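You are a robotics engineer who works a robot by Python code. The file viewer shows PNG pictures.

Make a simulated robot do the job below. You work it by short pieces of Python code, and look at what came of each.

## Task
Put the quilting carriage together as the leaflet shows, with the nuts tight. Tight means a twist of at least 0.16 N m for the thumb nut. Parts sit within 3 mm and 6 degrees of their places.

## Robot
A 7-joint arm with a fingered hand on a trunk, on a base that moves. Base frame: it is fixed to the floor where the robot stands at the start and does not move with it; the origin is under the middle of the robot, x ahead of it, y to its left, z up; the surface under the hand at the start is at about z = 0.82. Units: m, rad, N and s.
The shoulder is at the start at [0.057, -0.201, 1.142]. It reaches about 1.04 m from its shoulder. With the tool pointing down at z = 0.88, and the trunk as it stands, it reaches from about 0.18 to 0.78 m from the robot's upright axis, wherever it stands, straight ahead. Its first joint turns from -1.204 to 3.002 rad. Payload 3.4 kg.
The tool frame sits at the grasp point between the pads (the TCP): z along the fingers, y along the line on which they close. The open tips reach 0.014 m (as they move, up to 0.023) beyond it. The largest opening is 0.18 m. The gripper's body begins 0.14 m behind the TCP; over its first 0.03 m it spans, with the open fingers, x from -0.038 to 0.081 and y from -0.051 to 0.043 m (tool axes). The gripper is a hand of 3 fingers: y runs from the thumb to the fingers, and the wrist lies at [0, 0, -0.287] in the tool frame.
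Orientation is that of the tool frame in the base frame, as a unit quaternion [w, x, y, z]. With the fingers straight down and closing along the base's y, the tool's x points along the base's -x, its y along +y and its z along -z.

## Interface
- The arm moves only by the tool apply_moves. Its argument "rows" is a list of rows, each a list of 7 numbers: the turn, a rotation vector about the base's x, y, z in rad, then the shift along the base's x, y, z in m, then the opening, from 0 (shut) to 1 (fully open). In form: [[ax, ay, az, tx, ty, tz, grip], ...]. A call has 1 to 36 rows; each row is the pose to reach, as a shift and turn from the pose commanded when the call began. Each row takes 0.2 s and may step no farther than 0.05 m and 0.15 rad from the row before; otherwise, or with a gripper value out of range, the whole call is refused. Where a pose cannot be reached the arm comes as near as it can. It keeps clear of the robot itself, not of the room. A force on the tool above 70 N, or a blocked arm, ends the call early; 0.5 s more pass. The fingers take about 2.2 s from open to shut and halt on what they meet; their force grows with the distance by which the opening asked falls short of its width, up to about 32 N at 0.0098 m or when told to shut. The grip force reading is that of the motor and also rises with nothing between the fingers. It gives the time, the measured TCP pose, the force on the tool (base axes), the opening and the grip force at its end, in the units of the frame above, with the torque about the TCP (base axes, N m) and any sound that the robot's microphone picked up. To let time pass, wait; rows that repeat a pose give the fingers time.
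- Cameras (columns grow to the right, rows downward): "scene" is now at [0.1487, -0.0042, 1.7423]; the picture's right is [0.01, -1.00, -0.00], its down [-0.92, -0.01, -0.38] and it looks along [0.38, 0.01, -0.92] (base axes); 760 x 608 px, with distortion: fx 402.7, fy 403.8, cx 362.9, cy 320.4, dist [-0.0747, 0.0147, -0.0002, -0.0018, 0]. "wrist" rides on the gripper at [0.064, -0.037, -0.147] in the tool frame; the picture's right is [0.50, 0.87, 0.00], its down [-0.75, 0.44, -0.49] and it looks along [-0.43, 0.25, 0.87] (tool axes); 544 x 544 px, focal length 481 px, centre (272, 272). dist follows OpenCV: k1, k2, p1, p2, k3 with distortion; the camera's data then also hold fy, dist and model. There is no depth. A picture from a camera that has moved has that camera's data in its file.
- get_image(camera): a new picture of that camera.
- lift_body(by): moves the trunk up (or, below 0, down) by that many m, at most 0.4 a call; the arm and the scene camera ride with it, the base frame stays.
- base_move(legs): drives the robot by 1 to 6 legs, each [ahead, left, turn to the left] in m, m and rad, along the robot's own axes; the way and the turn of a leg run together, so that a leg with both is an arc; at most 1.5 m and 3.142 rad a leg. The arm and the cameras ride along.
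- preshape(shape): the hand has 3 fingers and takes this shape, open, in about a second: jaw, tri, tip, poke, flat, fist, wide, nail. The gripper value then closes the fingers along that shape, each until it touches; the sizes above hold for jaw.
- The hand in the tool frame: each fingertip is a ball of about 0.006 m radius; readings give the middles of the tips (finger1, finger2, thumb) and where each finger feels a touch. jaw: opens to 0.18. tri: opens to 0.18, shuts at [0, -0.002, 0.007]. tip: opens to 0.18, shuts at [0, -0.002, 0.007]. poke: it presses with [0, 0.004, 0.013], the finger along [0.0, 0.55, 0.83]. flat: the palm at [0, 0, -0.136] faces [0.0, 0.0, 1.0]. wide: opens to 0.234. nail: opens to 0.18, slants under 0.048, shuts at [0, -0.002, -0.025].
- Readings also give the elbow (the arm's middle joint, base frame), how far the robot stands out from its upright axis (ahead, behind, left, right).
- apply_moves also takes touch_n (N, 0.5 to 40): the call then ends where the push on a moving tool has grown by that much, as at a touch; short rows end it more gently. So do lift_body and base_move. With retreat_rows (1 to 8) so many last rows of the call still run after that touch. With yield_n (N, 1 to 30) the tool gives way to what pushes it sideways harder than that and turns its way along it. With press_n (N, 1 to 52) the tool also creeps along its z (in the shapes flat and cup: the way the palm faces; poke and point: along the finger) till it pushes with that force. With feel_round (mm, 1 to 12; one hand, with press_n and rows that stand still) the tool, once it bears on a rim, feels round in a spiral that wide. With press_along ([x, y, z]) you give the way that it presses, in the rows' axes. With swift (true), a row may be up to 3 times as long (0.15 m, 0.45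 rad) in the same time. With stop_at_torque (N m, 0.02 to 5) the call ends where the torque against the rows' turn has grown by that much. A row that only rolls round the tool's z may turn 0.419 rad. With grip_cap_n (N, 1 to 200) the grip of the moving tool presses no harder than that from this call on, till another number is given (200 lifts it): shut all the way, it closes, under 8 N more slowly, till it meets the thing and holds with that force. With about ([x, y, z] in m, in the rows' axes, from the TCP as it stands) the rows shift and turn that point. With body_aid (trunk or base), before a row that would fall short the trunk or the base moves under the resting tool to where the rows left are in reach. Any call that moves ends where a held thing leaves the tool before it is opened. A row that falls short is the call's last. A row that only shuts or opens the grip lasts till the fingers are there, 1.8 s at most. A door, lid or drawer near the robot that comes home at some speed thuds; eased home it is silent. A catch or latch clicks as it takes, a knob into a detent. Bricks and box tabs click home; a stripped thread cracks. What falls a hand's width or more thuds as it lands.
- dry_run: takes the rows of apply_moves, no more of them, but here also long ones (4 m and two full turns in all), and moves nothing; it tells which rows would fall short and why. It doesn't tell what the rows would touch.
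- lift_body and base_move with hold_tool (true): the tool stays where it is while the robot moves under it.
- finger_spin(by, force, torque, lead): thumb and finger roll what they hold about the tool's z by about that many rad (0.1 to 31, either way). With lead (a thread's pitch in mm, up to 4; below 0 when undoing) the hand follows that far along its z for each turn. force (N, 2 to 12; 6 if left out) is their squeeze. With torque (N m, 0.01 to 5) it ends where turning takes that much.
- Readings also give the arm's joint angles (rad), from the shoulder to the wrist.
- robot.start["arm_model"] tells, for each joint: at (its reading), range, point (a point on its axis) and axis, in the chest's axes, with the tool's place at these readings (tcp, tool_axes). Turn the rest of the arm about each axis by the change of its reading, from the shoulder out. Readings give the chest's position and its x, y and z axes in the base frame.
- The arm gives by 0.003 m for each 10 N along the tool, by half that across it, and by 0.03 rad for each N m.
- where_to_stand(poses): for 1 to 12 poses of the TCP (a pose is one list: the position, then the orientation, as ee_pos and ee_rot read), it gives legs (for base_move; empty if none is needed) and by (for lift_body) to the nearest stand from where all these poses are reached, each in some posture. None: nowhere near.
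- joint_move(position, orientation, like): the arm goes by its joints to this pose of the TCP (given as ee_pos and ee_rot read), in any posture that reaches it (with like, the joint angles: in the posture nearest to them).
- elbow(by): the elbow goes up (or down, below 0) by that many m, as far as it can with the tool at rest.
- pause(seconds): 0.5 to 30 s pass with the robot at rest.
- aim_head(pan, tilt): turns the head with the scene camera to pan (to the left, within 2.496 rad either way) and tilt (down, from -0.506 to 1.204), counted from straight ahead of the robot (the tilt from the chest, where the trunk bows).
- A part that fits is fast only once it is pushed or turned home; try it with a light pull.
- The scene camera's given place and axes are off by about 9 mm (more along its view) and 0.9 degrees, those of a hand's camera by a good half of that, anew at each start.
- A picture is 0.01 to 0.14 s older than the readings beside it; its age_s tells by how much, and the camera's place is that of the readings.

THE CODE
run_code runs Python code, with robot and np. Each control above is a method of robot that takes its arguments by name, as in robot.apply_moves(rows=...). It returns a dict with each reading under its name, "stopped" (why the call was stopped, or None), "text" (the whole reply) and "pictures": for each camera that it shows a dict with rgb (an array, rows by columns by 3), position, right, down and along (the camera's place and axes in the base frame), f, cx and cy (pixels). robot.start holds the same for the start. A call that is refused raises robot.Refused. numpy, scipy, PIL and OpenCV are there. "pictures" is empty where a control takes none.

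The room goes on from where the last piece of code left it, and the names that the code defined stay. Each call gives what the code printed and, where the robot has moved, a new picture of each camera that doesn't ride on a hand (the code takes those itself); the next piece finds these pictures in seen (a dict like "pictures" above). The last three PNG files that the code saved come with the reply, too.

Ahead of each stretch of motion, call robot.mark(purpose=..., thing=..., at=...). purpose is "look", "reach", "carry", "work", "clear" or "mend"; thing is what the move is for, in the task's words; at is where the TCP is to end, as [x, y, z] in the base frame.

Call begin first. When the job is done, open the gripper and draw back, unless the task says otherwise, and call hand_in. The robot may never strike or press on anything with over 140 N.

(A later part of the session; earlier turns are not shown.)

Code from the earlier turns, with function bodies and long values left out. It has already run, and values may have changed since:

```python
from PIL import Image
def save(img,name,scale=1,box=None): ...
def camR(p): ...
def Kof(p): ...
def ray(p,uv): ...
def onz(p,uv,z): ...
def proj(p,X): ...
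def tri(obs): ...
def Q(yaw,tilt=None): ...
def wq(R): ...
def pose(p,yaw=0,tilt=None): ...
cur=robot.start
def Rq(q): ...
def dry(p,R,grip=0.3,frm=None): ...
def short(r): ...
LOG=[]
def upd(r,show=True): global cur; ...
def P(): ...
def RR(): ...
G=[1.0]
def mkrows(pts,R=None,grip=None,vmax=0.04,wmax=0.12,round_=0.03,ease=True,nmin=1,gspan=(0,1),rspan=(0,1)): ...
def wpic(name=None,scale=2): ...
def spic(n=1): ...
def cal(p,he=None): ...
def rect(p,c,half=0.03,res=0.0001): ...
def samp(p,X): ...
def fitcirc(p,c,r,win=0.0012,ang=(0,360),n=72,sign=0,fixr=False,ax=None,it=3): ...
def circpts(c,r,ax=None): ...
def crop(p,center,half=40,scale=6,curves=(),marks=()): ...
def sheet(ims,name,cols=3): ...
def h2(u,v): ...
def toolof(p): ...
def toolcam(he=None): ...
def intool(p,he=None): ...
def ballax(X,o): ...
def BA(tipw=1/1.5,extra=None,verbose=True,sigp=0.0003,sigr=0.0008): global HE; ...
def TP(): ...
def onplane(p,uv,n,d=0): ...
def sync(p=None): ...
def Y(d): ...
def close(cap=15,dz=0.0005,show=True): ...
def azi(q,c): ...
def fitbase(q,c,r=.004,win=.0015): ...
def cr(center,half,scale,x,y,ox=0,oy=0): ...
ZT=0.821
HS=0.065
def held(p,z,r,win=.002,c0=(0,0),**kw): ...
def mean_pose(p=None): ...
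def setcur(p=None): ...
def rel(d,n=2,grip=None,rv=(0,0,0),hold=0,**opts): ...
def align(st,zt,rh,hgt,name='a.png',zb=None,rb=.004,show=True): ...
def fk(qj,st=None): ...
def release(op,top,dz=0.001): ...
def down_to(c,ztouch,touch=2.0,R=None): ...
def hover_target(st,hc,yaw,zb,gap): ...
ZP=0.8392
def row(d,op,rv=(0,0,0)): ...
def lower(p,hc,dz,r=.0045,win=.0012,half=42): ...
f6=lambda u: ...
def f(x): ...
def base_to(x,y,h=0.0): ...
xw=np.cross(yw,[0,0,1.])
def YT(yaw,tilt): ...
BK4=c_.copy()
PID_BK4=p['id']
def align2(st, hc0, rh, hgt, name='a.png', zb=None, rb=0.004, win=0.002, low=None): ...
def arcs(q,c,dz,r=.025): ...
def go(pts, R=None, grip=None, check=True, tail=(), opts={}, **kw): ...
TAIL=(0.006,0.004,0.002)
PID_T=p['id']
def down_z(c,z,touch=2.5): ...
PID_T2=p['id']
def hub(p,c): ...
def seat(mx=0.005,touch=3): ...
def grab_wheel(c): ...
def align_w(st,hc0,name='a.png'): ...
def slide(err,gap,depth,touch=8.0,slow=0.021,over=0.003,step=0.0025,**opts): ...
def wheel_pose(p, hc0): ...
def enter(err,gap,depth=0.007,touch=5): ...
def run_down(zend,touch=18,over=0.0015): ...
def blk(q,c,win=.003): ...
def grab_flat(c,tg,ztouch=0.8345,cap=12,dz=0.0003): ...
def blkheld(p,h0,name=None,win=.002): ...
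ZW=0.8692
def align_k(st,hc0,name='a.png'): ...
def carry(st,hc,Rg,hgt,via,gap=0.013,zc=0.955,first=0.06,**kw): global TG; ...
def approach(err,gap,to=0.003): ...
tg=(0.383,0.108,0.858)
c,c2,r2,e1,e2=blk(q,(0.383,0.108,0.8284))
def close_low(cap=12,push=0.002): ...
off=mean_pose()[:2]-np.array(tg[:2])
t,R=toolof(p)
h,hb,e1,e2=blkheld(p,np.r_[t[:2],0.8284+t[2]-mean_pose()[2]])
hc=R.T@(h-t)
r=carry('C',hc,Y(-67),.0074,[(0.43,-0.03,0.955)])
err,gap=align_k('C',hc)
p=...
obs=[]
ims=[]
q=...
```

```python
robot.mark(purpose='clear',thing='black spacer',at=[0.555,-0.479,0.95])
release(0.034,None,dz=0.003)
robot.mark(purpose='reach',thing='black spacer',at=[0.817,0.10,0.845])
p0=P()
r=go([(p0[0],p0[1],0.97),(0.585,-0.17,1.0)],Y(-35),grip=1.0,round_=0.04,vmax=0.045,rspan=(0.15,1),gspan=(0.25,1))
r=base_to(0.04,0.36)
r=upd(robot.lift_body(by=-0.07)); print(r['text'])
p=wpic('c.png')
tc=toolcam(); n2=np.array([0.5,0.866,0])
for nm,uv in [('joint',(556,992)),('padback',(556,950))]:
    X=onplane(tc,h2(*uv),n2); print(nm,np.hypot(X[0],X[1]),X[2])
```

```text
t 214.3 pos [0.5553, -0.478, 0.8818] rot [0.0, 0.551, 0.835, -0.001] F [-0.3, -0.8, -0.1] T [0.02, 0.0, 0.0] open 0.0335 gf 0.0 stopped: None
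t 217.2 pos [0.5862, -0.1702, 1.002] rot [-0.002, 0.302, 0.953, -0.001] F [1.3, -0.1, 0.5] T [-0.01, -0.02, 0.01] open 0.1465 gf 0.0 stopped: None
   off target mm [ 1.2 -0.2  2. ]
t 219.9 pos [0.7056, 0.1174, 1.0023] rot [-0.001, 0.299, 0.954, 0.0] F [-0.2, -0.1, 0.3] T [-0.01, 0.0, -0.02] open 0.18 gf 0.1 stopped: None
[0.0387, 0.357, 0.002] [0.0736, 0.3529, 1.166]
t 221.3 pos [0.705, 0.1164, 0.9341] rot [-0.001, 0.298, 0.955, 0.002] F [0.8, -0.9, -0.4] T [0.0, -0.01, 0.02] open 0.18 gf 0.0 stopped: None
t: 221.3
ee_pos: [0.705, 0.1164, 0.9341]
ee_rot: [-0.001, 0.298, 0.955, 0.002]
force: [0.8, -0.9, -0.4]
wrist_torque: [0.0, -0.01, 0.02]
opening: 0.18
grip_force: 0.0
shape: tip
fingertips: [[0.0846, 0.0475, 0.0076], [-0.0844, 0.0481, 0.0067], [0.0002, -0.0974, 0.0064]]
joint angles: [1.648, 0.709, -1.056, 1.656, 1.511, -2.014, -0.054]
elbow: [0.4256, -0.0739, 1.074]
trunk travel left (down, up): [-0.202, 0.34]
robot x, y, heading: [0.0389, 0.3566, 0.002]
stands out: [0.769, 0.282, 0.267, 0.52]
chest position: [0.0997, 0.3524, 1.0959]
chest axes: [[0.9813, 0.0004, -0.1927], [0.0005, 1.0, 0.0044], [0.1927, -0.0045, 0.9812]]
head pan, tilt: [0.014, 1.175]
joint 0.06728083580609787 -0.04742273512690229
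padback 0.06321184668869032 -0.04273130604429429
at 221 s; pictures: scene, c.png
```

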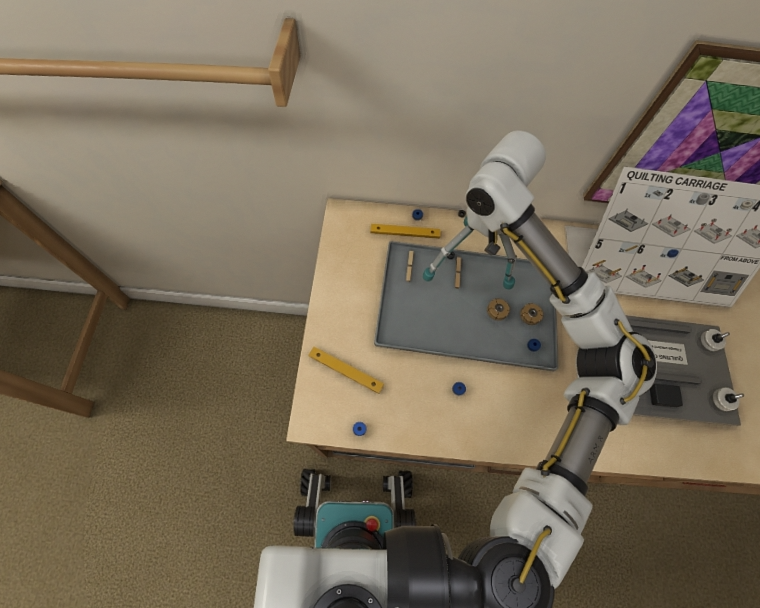

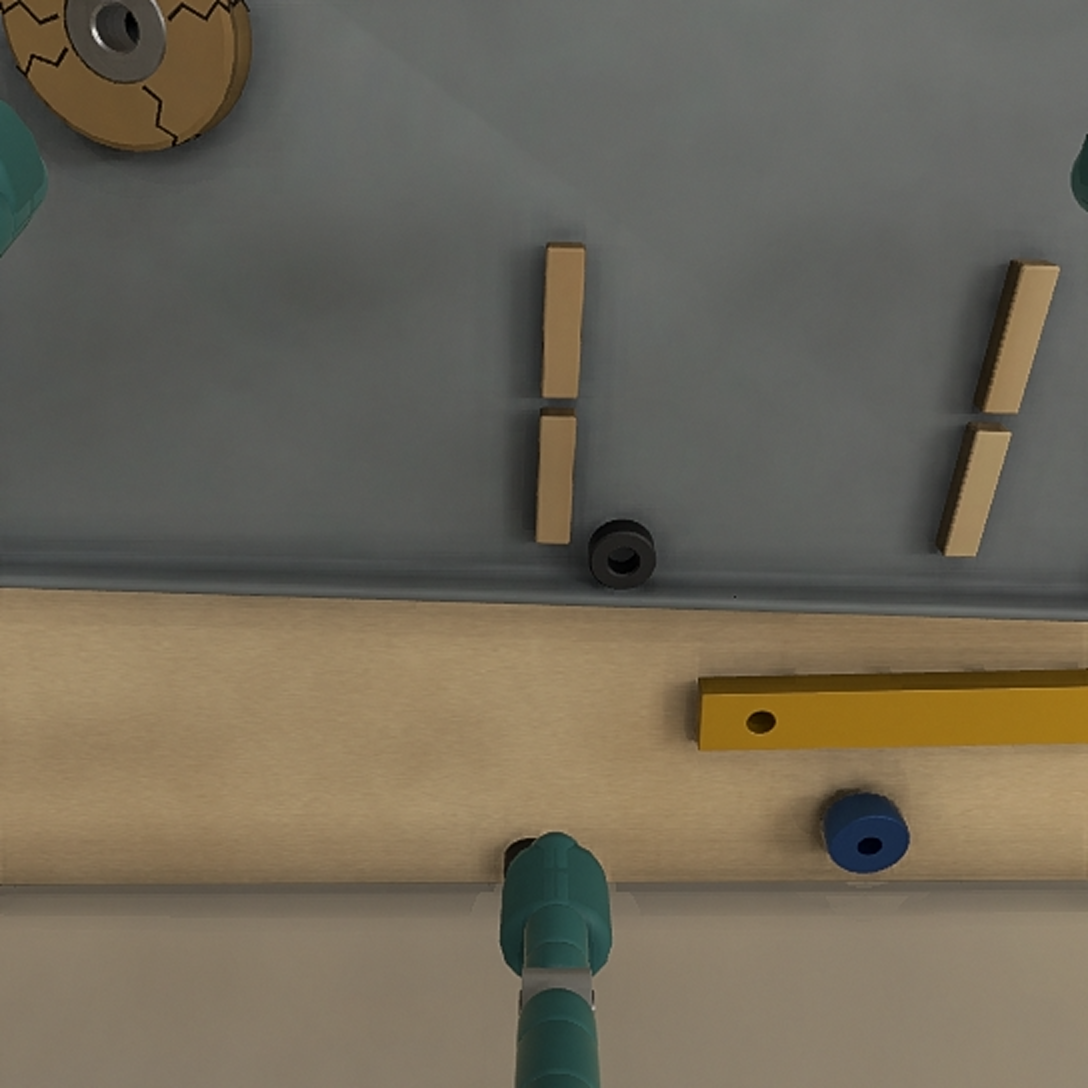

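```python
PID_O=p['id']; q=cal(p)
c_,r_,e=fitcirc(q,(0.7788,0.1304,.833),.0046,win=.002); print('bk3',c_,r_,e)
print('wall',onz(q,[h2(300,884),h2(700,883),h2(1000,881)],ZT))
F2=np.array([-0.0835,0.0482,0.007])
Rd=YT(-35,-3.5); K4=np.array([0.9128,0.0917,0.829])
tg=K4+[-0.008,0,0.006+0.018]-Rd.apply(F2); print(tg)
r=go([tg+[-0.02,0,0.03],tg],Rd,vmax=0.03,tail=(0.004,0.002),rspan=(0,0.7)); print(r['stands out'],r['joint angles'],r['fingertips'])
p=wpic('c.png'); q=cal(p); t,R=toolof(p); print('ball',t+R@F2)
sheet([crop(q,proj(q,K4),60,8,[circpts(K4,.01),circpts(K4,.0045),arcs(q,K4,.0074,.01)])],'a.png')
```

```text
bk3 [0.7799 0.1322 0.833 ] 0.004718218705326795 0.14770714854351885
wall [[0.9212 0.0025 0.821 ]
 [0.9331 0.1559 0.821 ]
 [0.9413 0.2705 0.821 ]]
[0.8094 0.1001 0.8659]
t 223.3 pos [0.8104, 0.1004, 0.8639] rot [-0.03, 0.301, 0.953, -0.009] F [0.2, -1.0, 0.0] T [0.0, -0.04, -0.01] open 0.18 gf 0.0 stopped: None
   off target mm [ 1.0409  0.3441 -1.9728]
[0.874, 0.282, 0.267, 0.432] [1.775, 0.48, -1.398, 1.028, 1.518, -1.782, -0.412] [[0.0846, 0.0475, 0.0076], [-0.0844, 0.0481, 0.0067], [0.0002, -0.0974, 0.0064]]
ball [0.9062 0.0926 0.8509]
at 223 s; pictures: scene, c.png, a.png
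```

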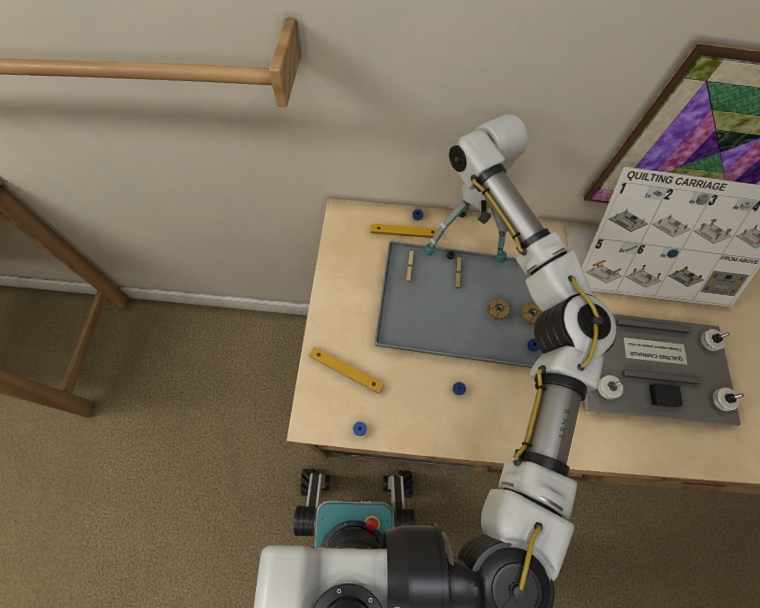

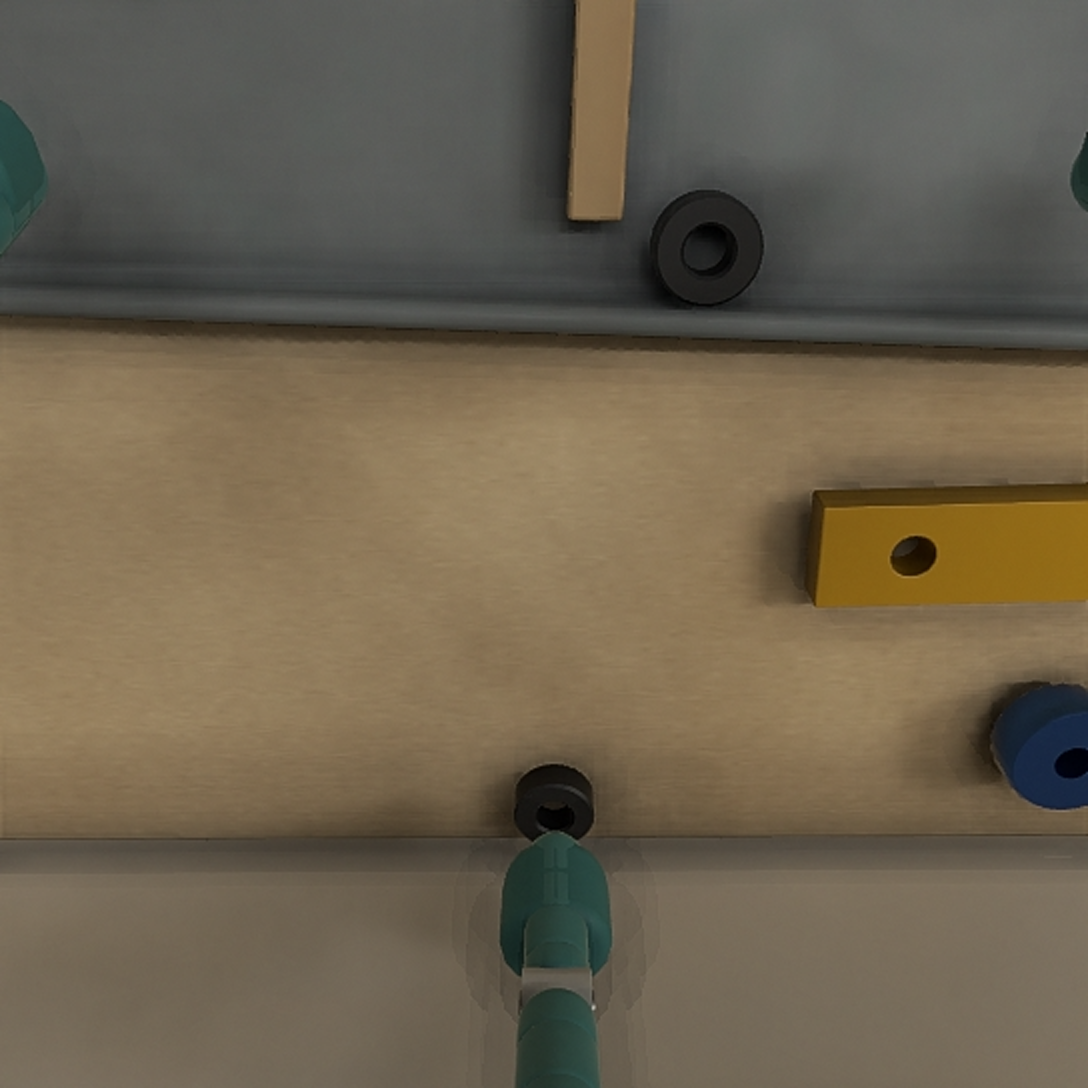

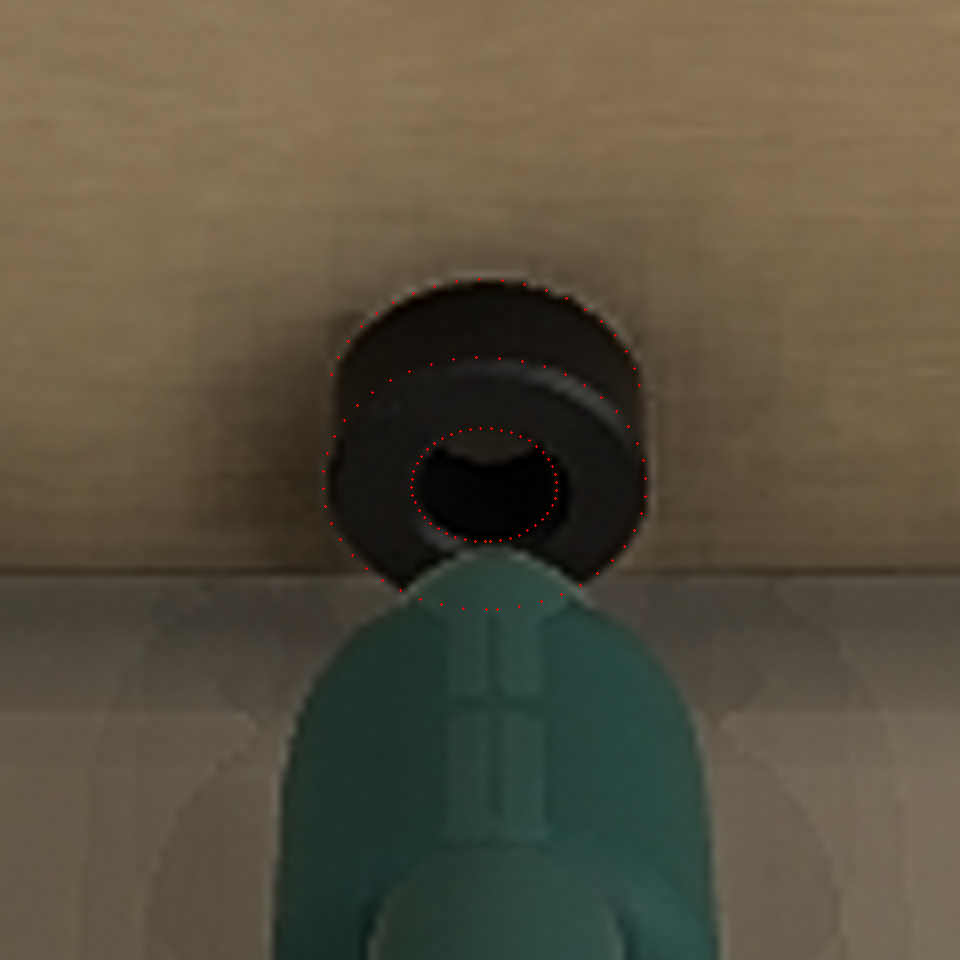

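```python
PID_O2=p['id']
b=t+R@F2; d=np.array([0.9110,0.0918])-b[:2]; print(d)
zs=[0.003,0.006,0.009,0.012,0.014,0.016,0.018,0.020]
rows=[[0,0,0,float(d[0]*min(1,(k+1)/3)),float(d[1]*min(1,(k+1)/3)),-z,1.0] for k,z in enumerate(zs)]
r=upd(robot.apply_moves(rows=rows,touch_n=2.5)); print(r['fingertips'],r.get('touch'))
p=wpic('c.png'); q=cal(p); t,R=toolof(p); print('ball',t+R@F2, P()+RR().apply(F2))
sheet([crop(q,proj(q,K4),60,8,[circpts(K4,.01),arcs(q,K4,.0074,.01)])],'a.png')
```

```text
[ 0.0048 -0.0008]
t 225.7 pos [0.8152, 0.1007, 0.847] rot [-0.029, 0.301, 0.953, -0.009] F [0.0, 0.6, 0.9] T [-0.02, -0.09, 0.01] open 0.18 gf 0.1 stopped: stopped in row 8: the force on the tool changed by as much as was asked; the commanded pose now lies on the row's line, as far along as the tool got
[[0.0846, 0.0475, 0.0076], [-0.0844, 0.0481, 0.0067], [0.0002, -0.0974, 0.0064]] [None, [-0.086, 0.0502, 0.0124], None]
ball [0.9109 0.0913 0.8342] [0.9106 0.0922 0.8342]
at 226 s; pictures: scene, c.png, a.png
```

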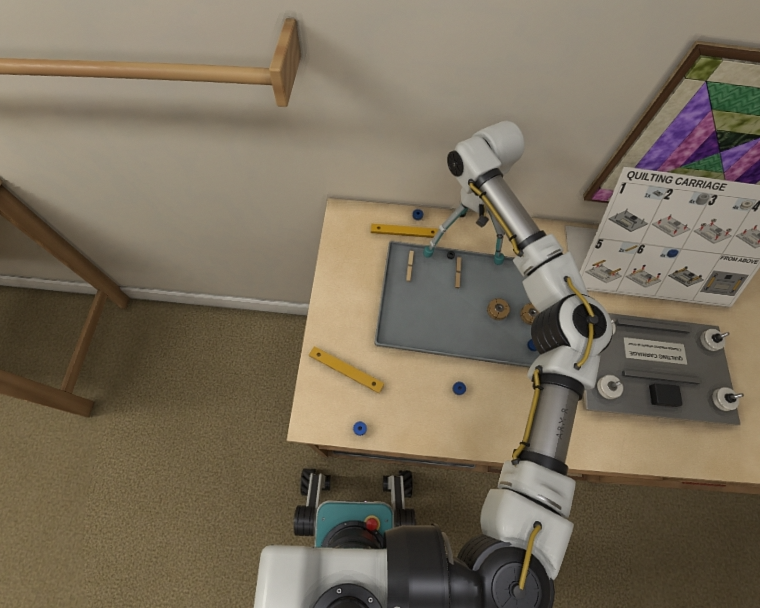

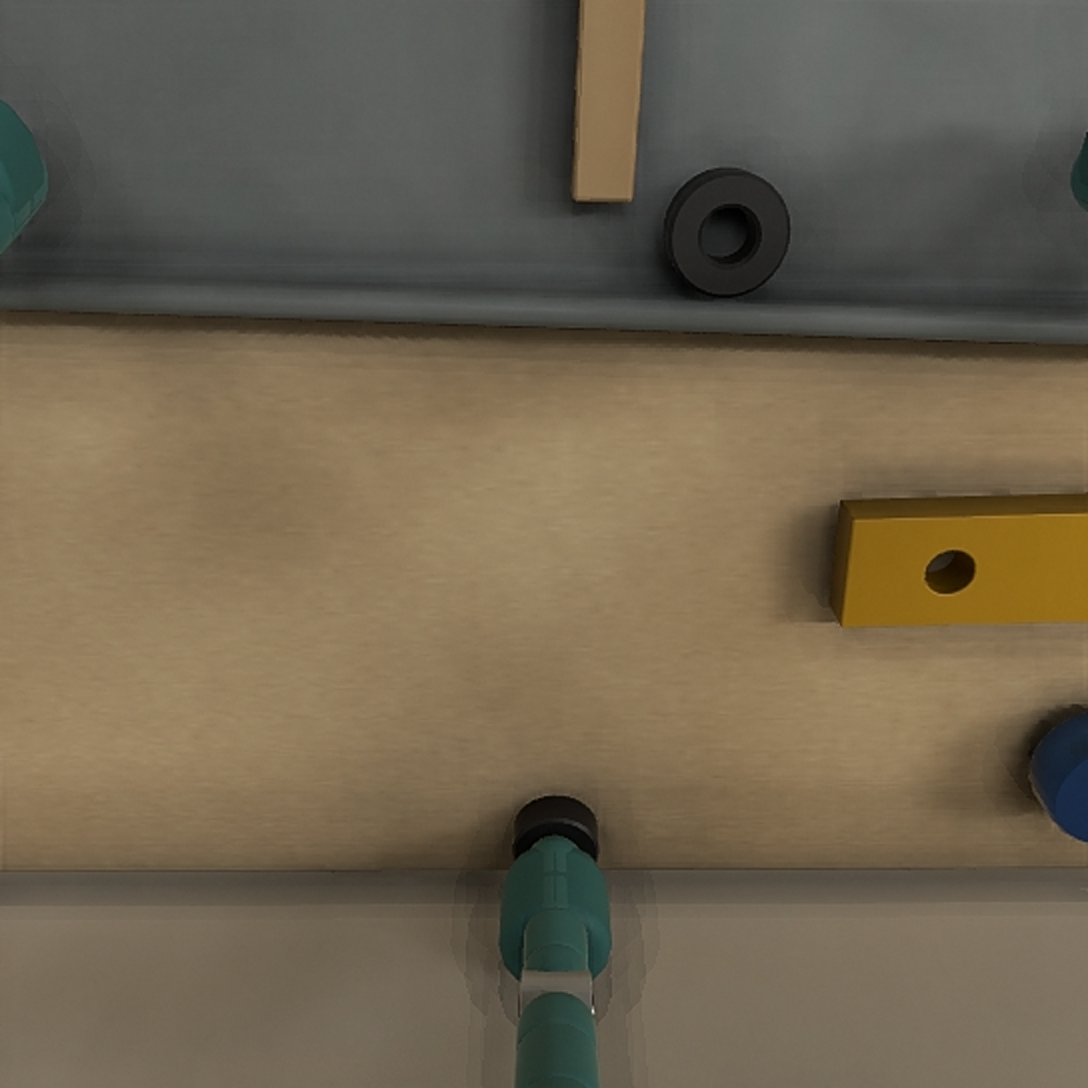

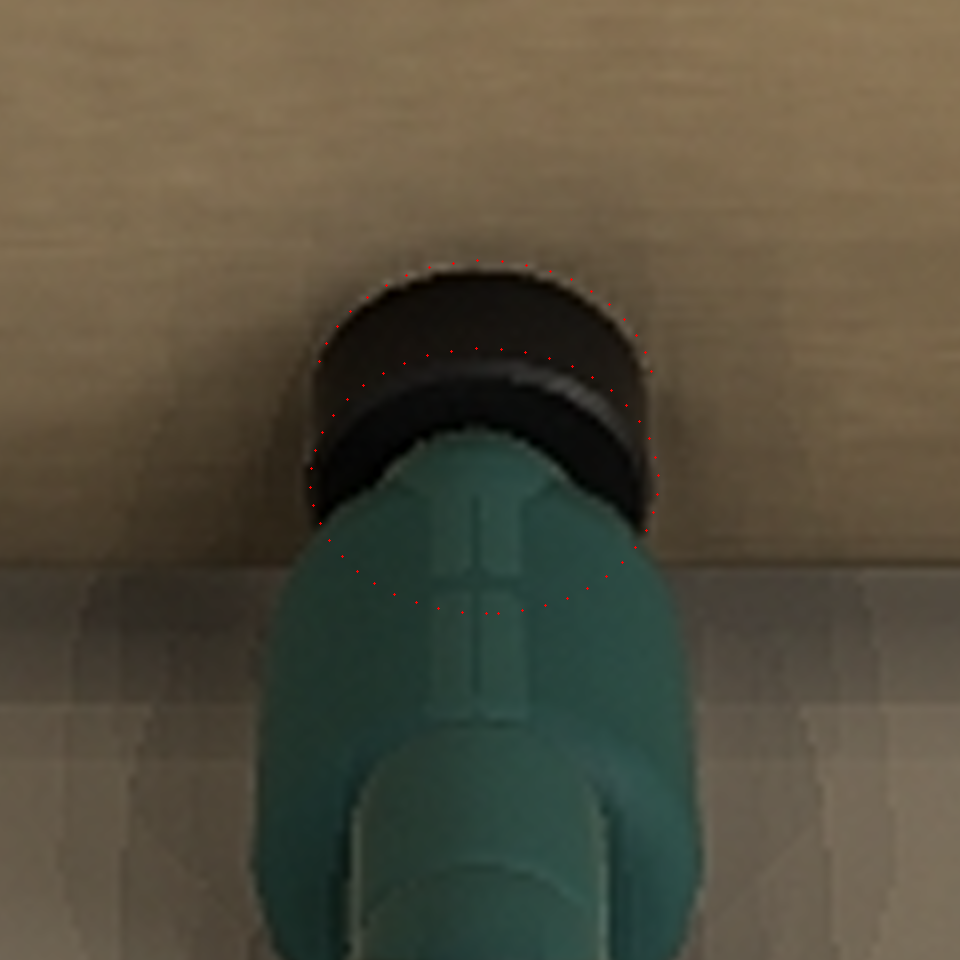

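```python
robot.mark(purpose='work',thing='black spacer',at=[0.741,0.107,0.847])
ss=[0,0.002,0.005,0.010]+list(np.linspace(0.016,0.070,10))+[0.074]
rows=[[0,0,0,float(-xw[0]*s),float(-xw[1]*s),-0.0008,1.0] for s in ss]
r=upd(robot.apply_moves(rows=rows,press_n=3,press_along=[0,0,-1])); print(r['text'])
p=wpic('c.png'); q=cal(p); t,R=toolof(p); b=t+R@F2; print('ball',b)
sheet([crop(q,proj(q,b),60,8)],'a.png')
```

```text
t 229.2 pos [0.742, 0.1071, 0.8454] rot [-0.024, 0.301, 0.953, -0.007] F [0.8, -0.4, 4.1] T [-0.06, -0.38, -0.01] open 0.18 gf 0.2 stopped: None
t: 229.2
ee_pos: [0.742, 0.1071, 0.8454]
ee_rot: [-0.024, 0.301, 0.953, -0.007]
force: [0.8, -0.4, 4.1]
wrist_torque: [-0.06, -0.38, -0.01]
opening: 0.18
grip_force: 0.2
shape: tip
fingertips: [[0.0846, 0.0475, 0.0076], [-0.0837, 0.0475, 0.0077], [0.0002, -0.0974, 0.0064]]
touch: [-, [-0.0888, 0.0496, 0.0118], -]
joint angles: [1.714, 0.691, -1.377, 1.473, 1.55, -1.766, -0.178]
elbow: [0.4317, -0.064, 1.0851]
joints allow a turn about the tool's z of: [3.142, -2.793]
trunk travel left (down, up): [-0.203, 0.34]
robot x, y, heading: [0.0387, 0.3566, 0.002]
stands out: [0.805, 0.282, 0.267, 0.505]
chest position: [0.0994, 0.3528, 1.0961]
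chest axes: [[0.9815, 0.0003, -0.1912], [0.0005, 1.0, 0.004], [0.1912, -0.004, 0.9815]]
head pan, tilt: [0.014, 1.175]
ball [0.8361 0.0983 0.8348]
at 229 s; pictures: scene, c.png, a.png
```

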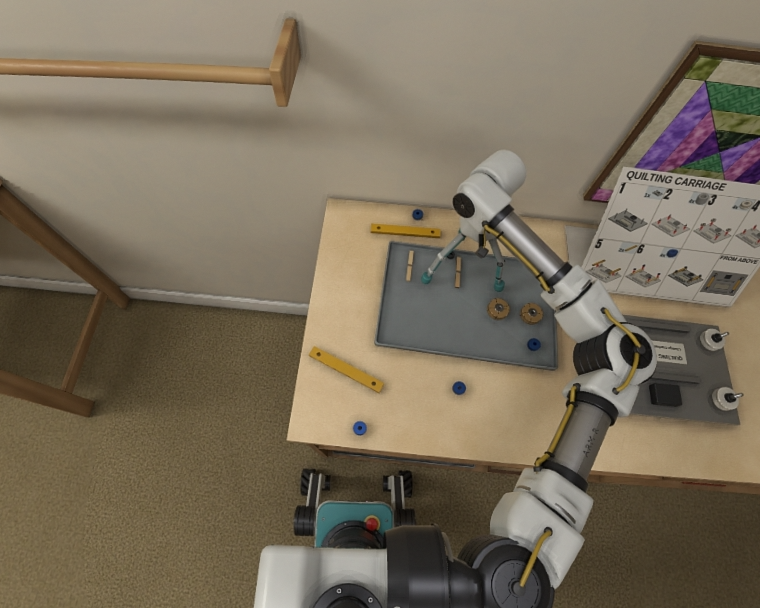

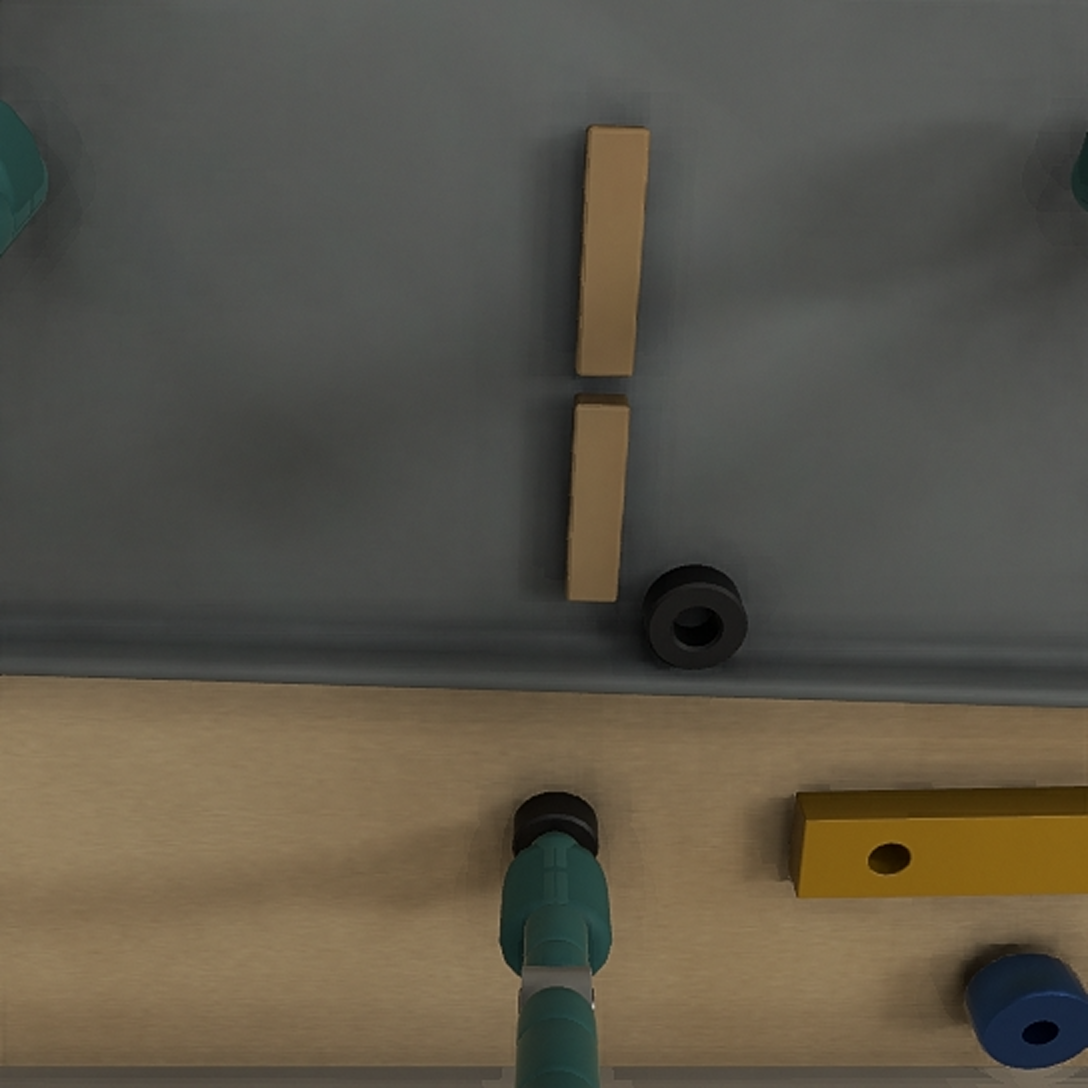

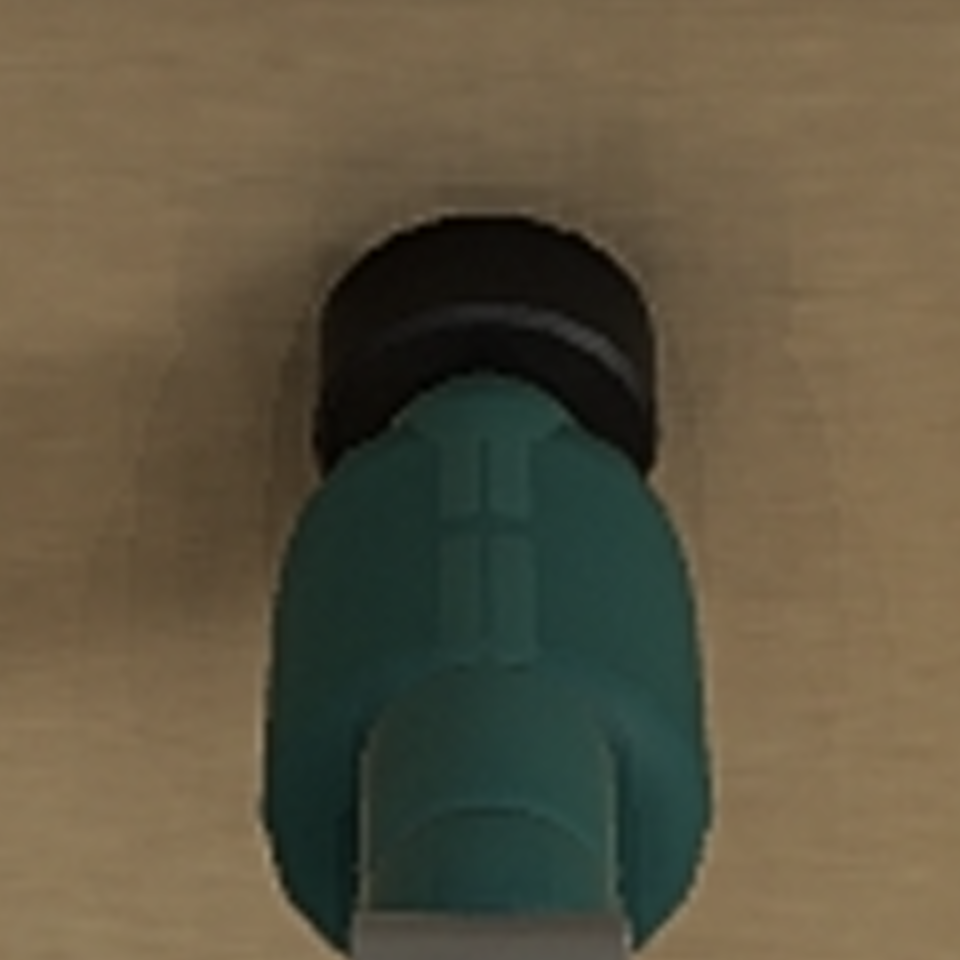

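```python
PID_O3=p['id']
c_,r_,e=fitcirc(q,(0.7788,0.131,.833),.0046,win=.002); print('bk3',c_,r_,e)
K4n=np.array([b[0]+0.0015,b[1],0.8284])
def Rfinger(yaw,tilt):
    a=np.radians(yaw+30); return Q(np.radians(yaw),np.radians(tilt)*np.array([-np.sin(a),np.cos(a),0]))
Rd=Rfinger(-68,5); K3=np.array([0.7790,0.1312,0.8335]); u3=np.array([np.cos(np.radians(-38)),np.sin(np.radians(-38)),0])
tg=K3-u3*0.003+[0,0,0.006+0.016]-Rd.apply(F2); print(tg)
robot.mark(purpose='reach',thing='black spacer',at=[float(x) for x in tg-[0,0,0.016]])
p0=P()
r=go([p0+[0,0,0.035],tg+[0,0,0.012],tg],Rd,vmax=0.025,round_=0.02,tail=(0.003,0.002),rspan=(0.15,0.95))
p=wpic('c.png'); q=cal(p); t,R=toolof(p); b=t+R@F2; print('ball',b)
a=azi(q,K3); cb,_,e=fitcirc(q,K3-[0,0,.0074],.01,win=.002,ang=(a-60,a+60),fixr=True,sign=1); print(cb,e)
sheet([crop(q,proj(q,K3),60,8,[circpts(K3,.01),circpts(K3,.0045),arcs(q,cb,0,.01)])],'a.png')
```

```text
bk3 [0.7788 0.1314 0.833 ] 0.004686090776732343 0.2033542321472893
[0.7014 0.1918 0.8709]
t 231.9 pos [0.698, 0.1904, 0.8708] rot [-0.051, 0.557, 0.829, 0.0] F [-0.2, -0.2, 0.0] T [-0.04, 0.0, -0.02] open 0.1799 gf 0.1 stopped: None
   off target mm [-3.4359 -1.4093 -0.0763]
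ball [0.7737 0.1323 0.8547]
[0.7797 0.13   0.8261] 0.12237341413606351
at 232 s; pictures: scene, c.png, a.png
```

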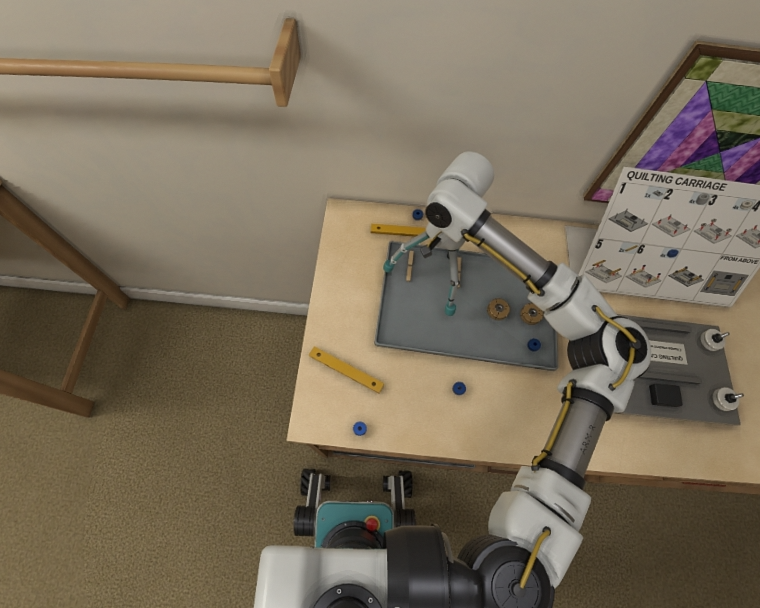

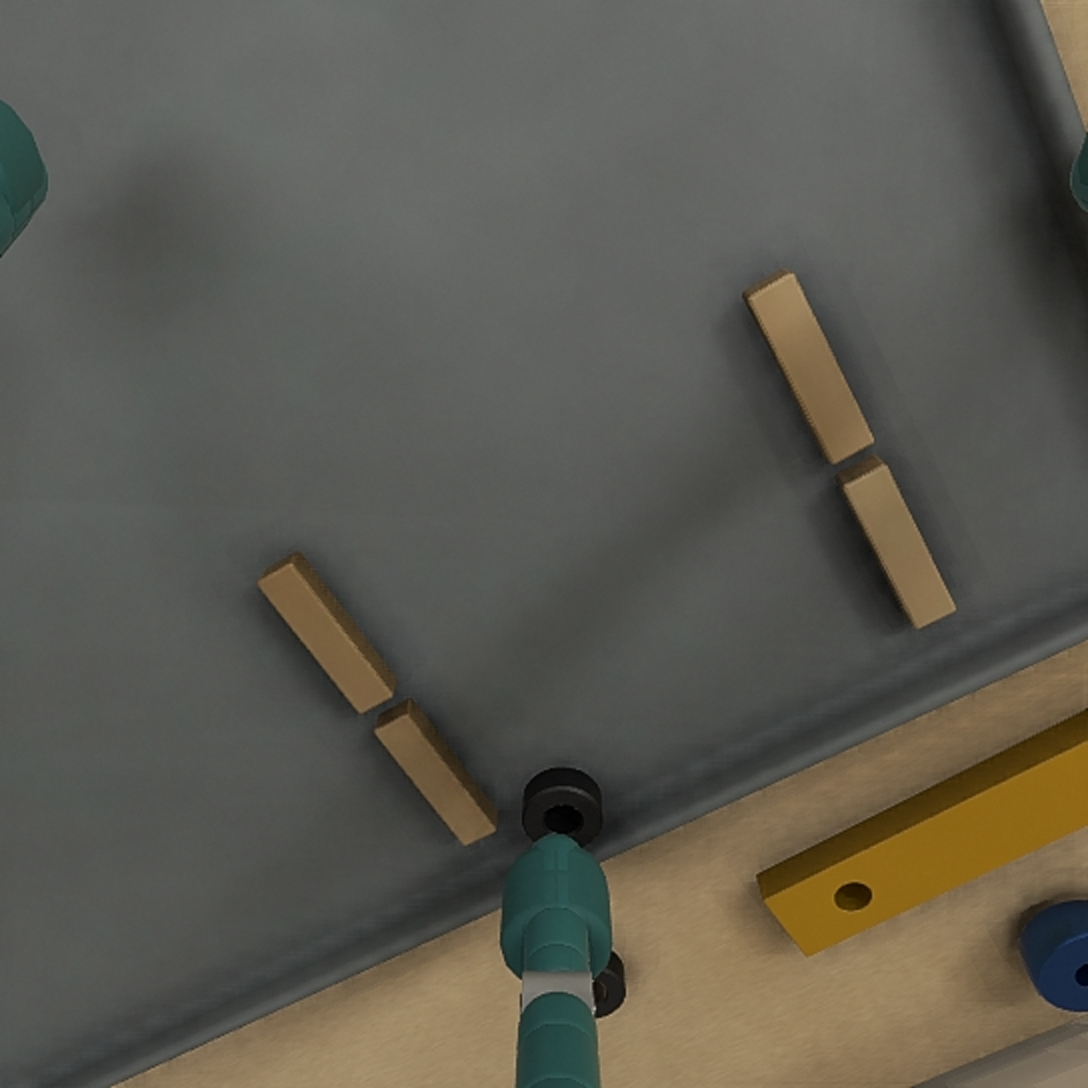

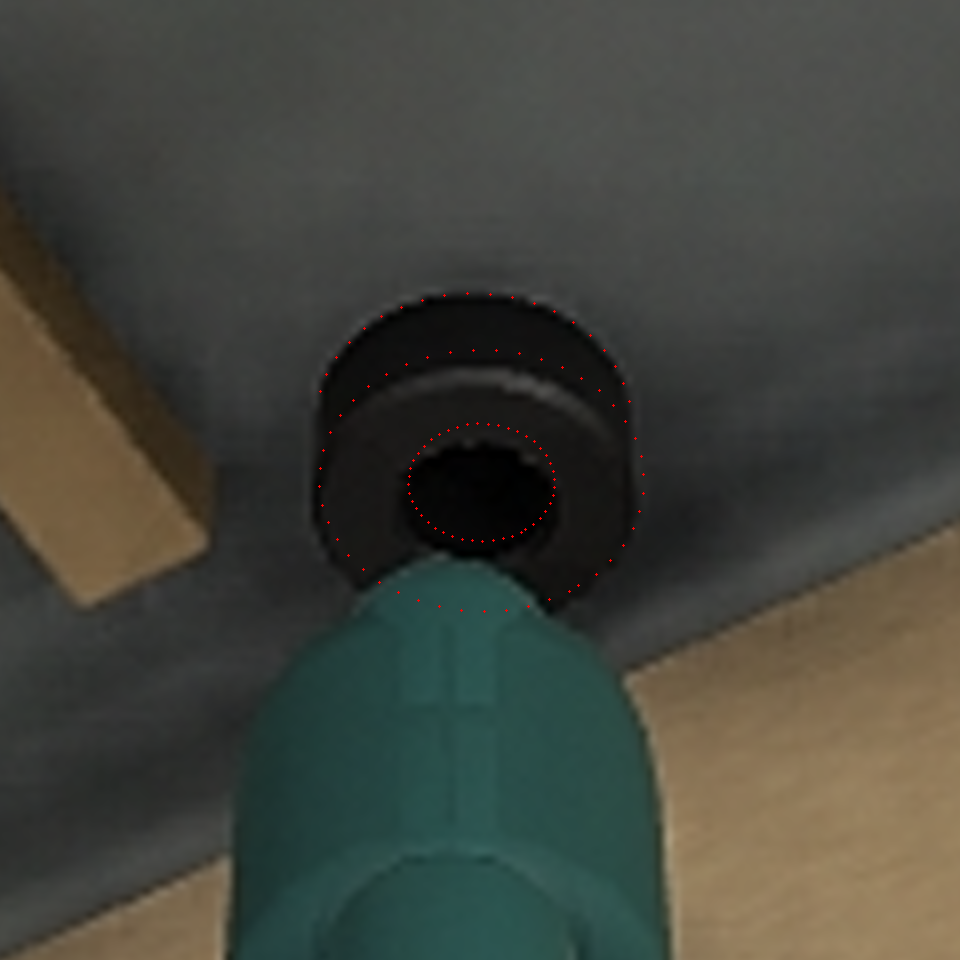

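```python
d=np.array([0.0024,-0.0008])
zs=[0.003,0.006,0.009,0.012,0.014,0.016,0.018,0.020,0.022]
rows=[[0,0,0,float(d[0]*min(1,(k+1)/2)),float(d[1]*min(1,(k+1)/2)),-z,1.0] for k,z in enumerate(zs)]
r=upd(robot.apply_moves(rows=rows,touch_n=2.5)); print(r['fingertips'],r.get('touch'))
p=wpic(); q=cal(p); t,R=toolof(p); print('ball',t+R@F2, P()+RR().apply(F2))
sheet([crop(q,proj(q,K3),60,8,[circpts(K3,.01)])],'a.png')
```

```text
t 234.0 pos [0.7018, 0.1913, 0.856] rot [-0.048, 0.556, 0.83, 0.0] F [0.7, -0.2, 0.9] T [-0.12, -0.12, -0.06] open 0.1799 gf 0.1 stopped: stopped in row 8: the force on the tool changed by as much as was asked; the commanded pose now lies on the row's line, as far along as the tool got
[[0.0846, 0.0475, 0.0076], [-0.0837, 0.0484, 0.0072], [0.0002, -0.0974, 0.0064]] [None, [-0.0885, 0.0493, 0.0115], None]
ball [0.7764 0.1328 0.8396] [0.7772 0.133  0.8398]
at 234 s; pictures: scene, a.png
```

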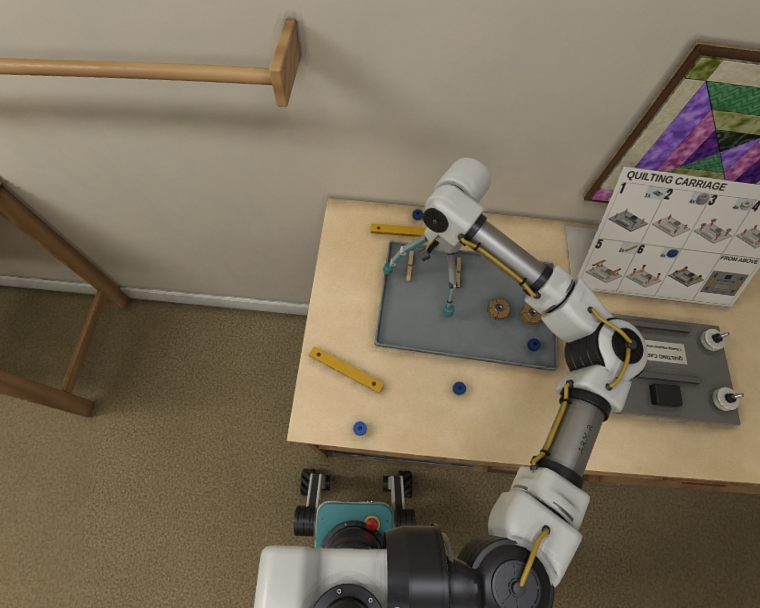

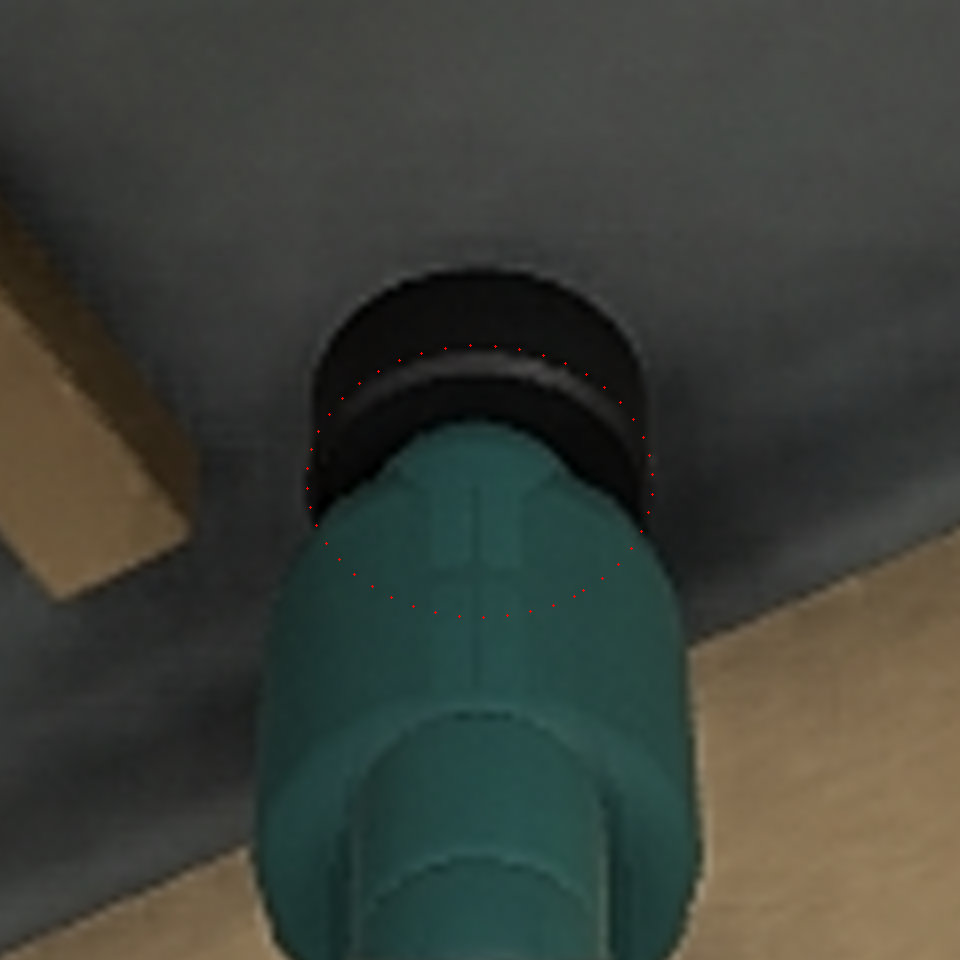

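```python
robot.mark(purpose='work',thing='black spacer',at=[0.666,0.223,0.856])
ud=np.array([np.cos(np.radians(138)),np.sin(np.radians(138))])
ss=[0,0.002,0.005,0.010]+list(np.linspace(0.016,0.044,6))+[0.048]
r=upd(robot.apply_moves(rows=[[0,0,0,float(ud[0]*s),float(ud[1]*s),-0.0008,1.0] for s in ss],press_n=3,press_along=[0,0,-1])); print(r.get('touch'))
p=wpic('a.png',1); q=cal(p); t,R=toolof(p); b=t+R@F2; print('ball',b)
a=azi(q,b); cb,_,e=fitcirc(q,np.r_[b[:2]+0.002*u3[:2],0.8262],.01,win=.003,ang=(a-60,a+60),fixr=True,sign=1); print(cb,e)
assert e<0.3
robot.mark(purpose='reach',thing='black spacer',at=[float(cb[0]),float(cb[1]),0.839])
p0=P(); tg=np.r_[cb[:2],0.863]
r=go([p0+[0,0,0.04],tg+[0,0,0.02],tg],Y(-68),grip=0.034/0.18,vmax=0.02,round_=0.02,tail=TAIL,nmin=12,gspan=(0.15,0.8),rspan=(0.2,0.9))
p=wpic('c.png'); q=cal(p)
c,c2,r2,e1,e2=blk(q,np.r_[cb[:2],0.833]); print(c,c2,r2,e1,e2)
```

```text
t 236.8 pos [0.6669, 0.2243, 0.8562] rot [-0.046, 0.558, 0.829, 0.004] F [-0.2, -0.5, 3.7] T [-0.22, -0.29, 0.0] open 0.1799 gf 0.1 stopped: None
[None, [-0.089, 0.0475, 0.0124], None]
ball [0.7432 0.165  0.84  ]
[0.7451 0.164  0.8262] 0.11547174923360248
t 240.1 pos [0.7456, 0.1647, 0.8593] rot [-0.006, 0.557, 0.83, -0.001] F [-0.2, 0.2, 0.0] T [0.04, 0.02, 0.0] open 0.0341 gf 0.1 stopped: None
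   off target mm [ 0.4931  0.7151 -3.7   ]
[0.7423 0.1651 0.833 ] [0.7419 0.1654 0.833 ] 0.004844199534125555 0.08770358408073023 0.26560316067162437
at 240 s; pictures: scene, a.png, c.png
```

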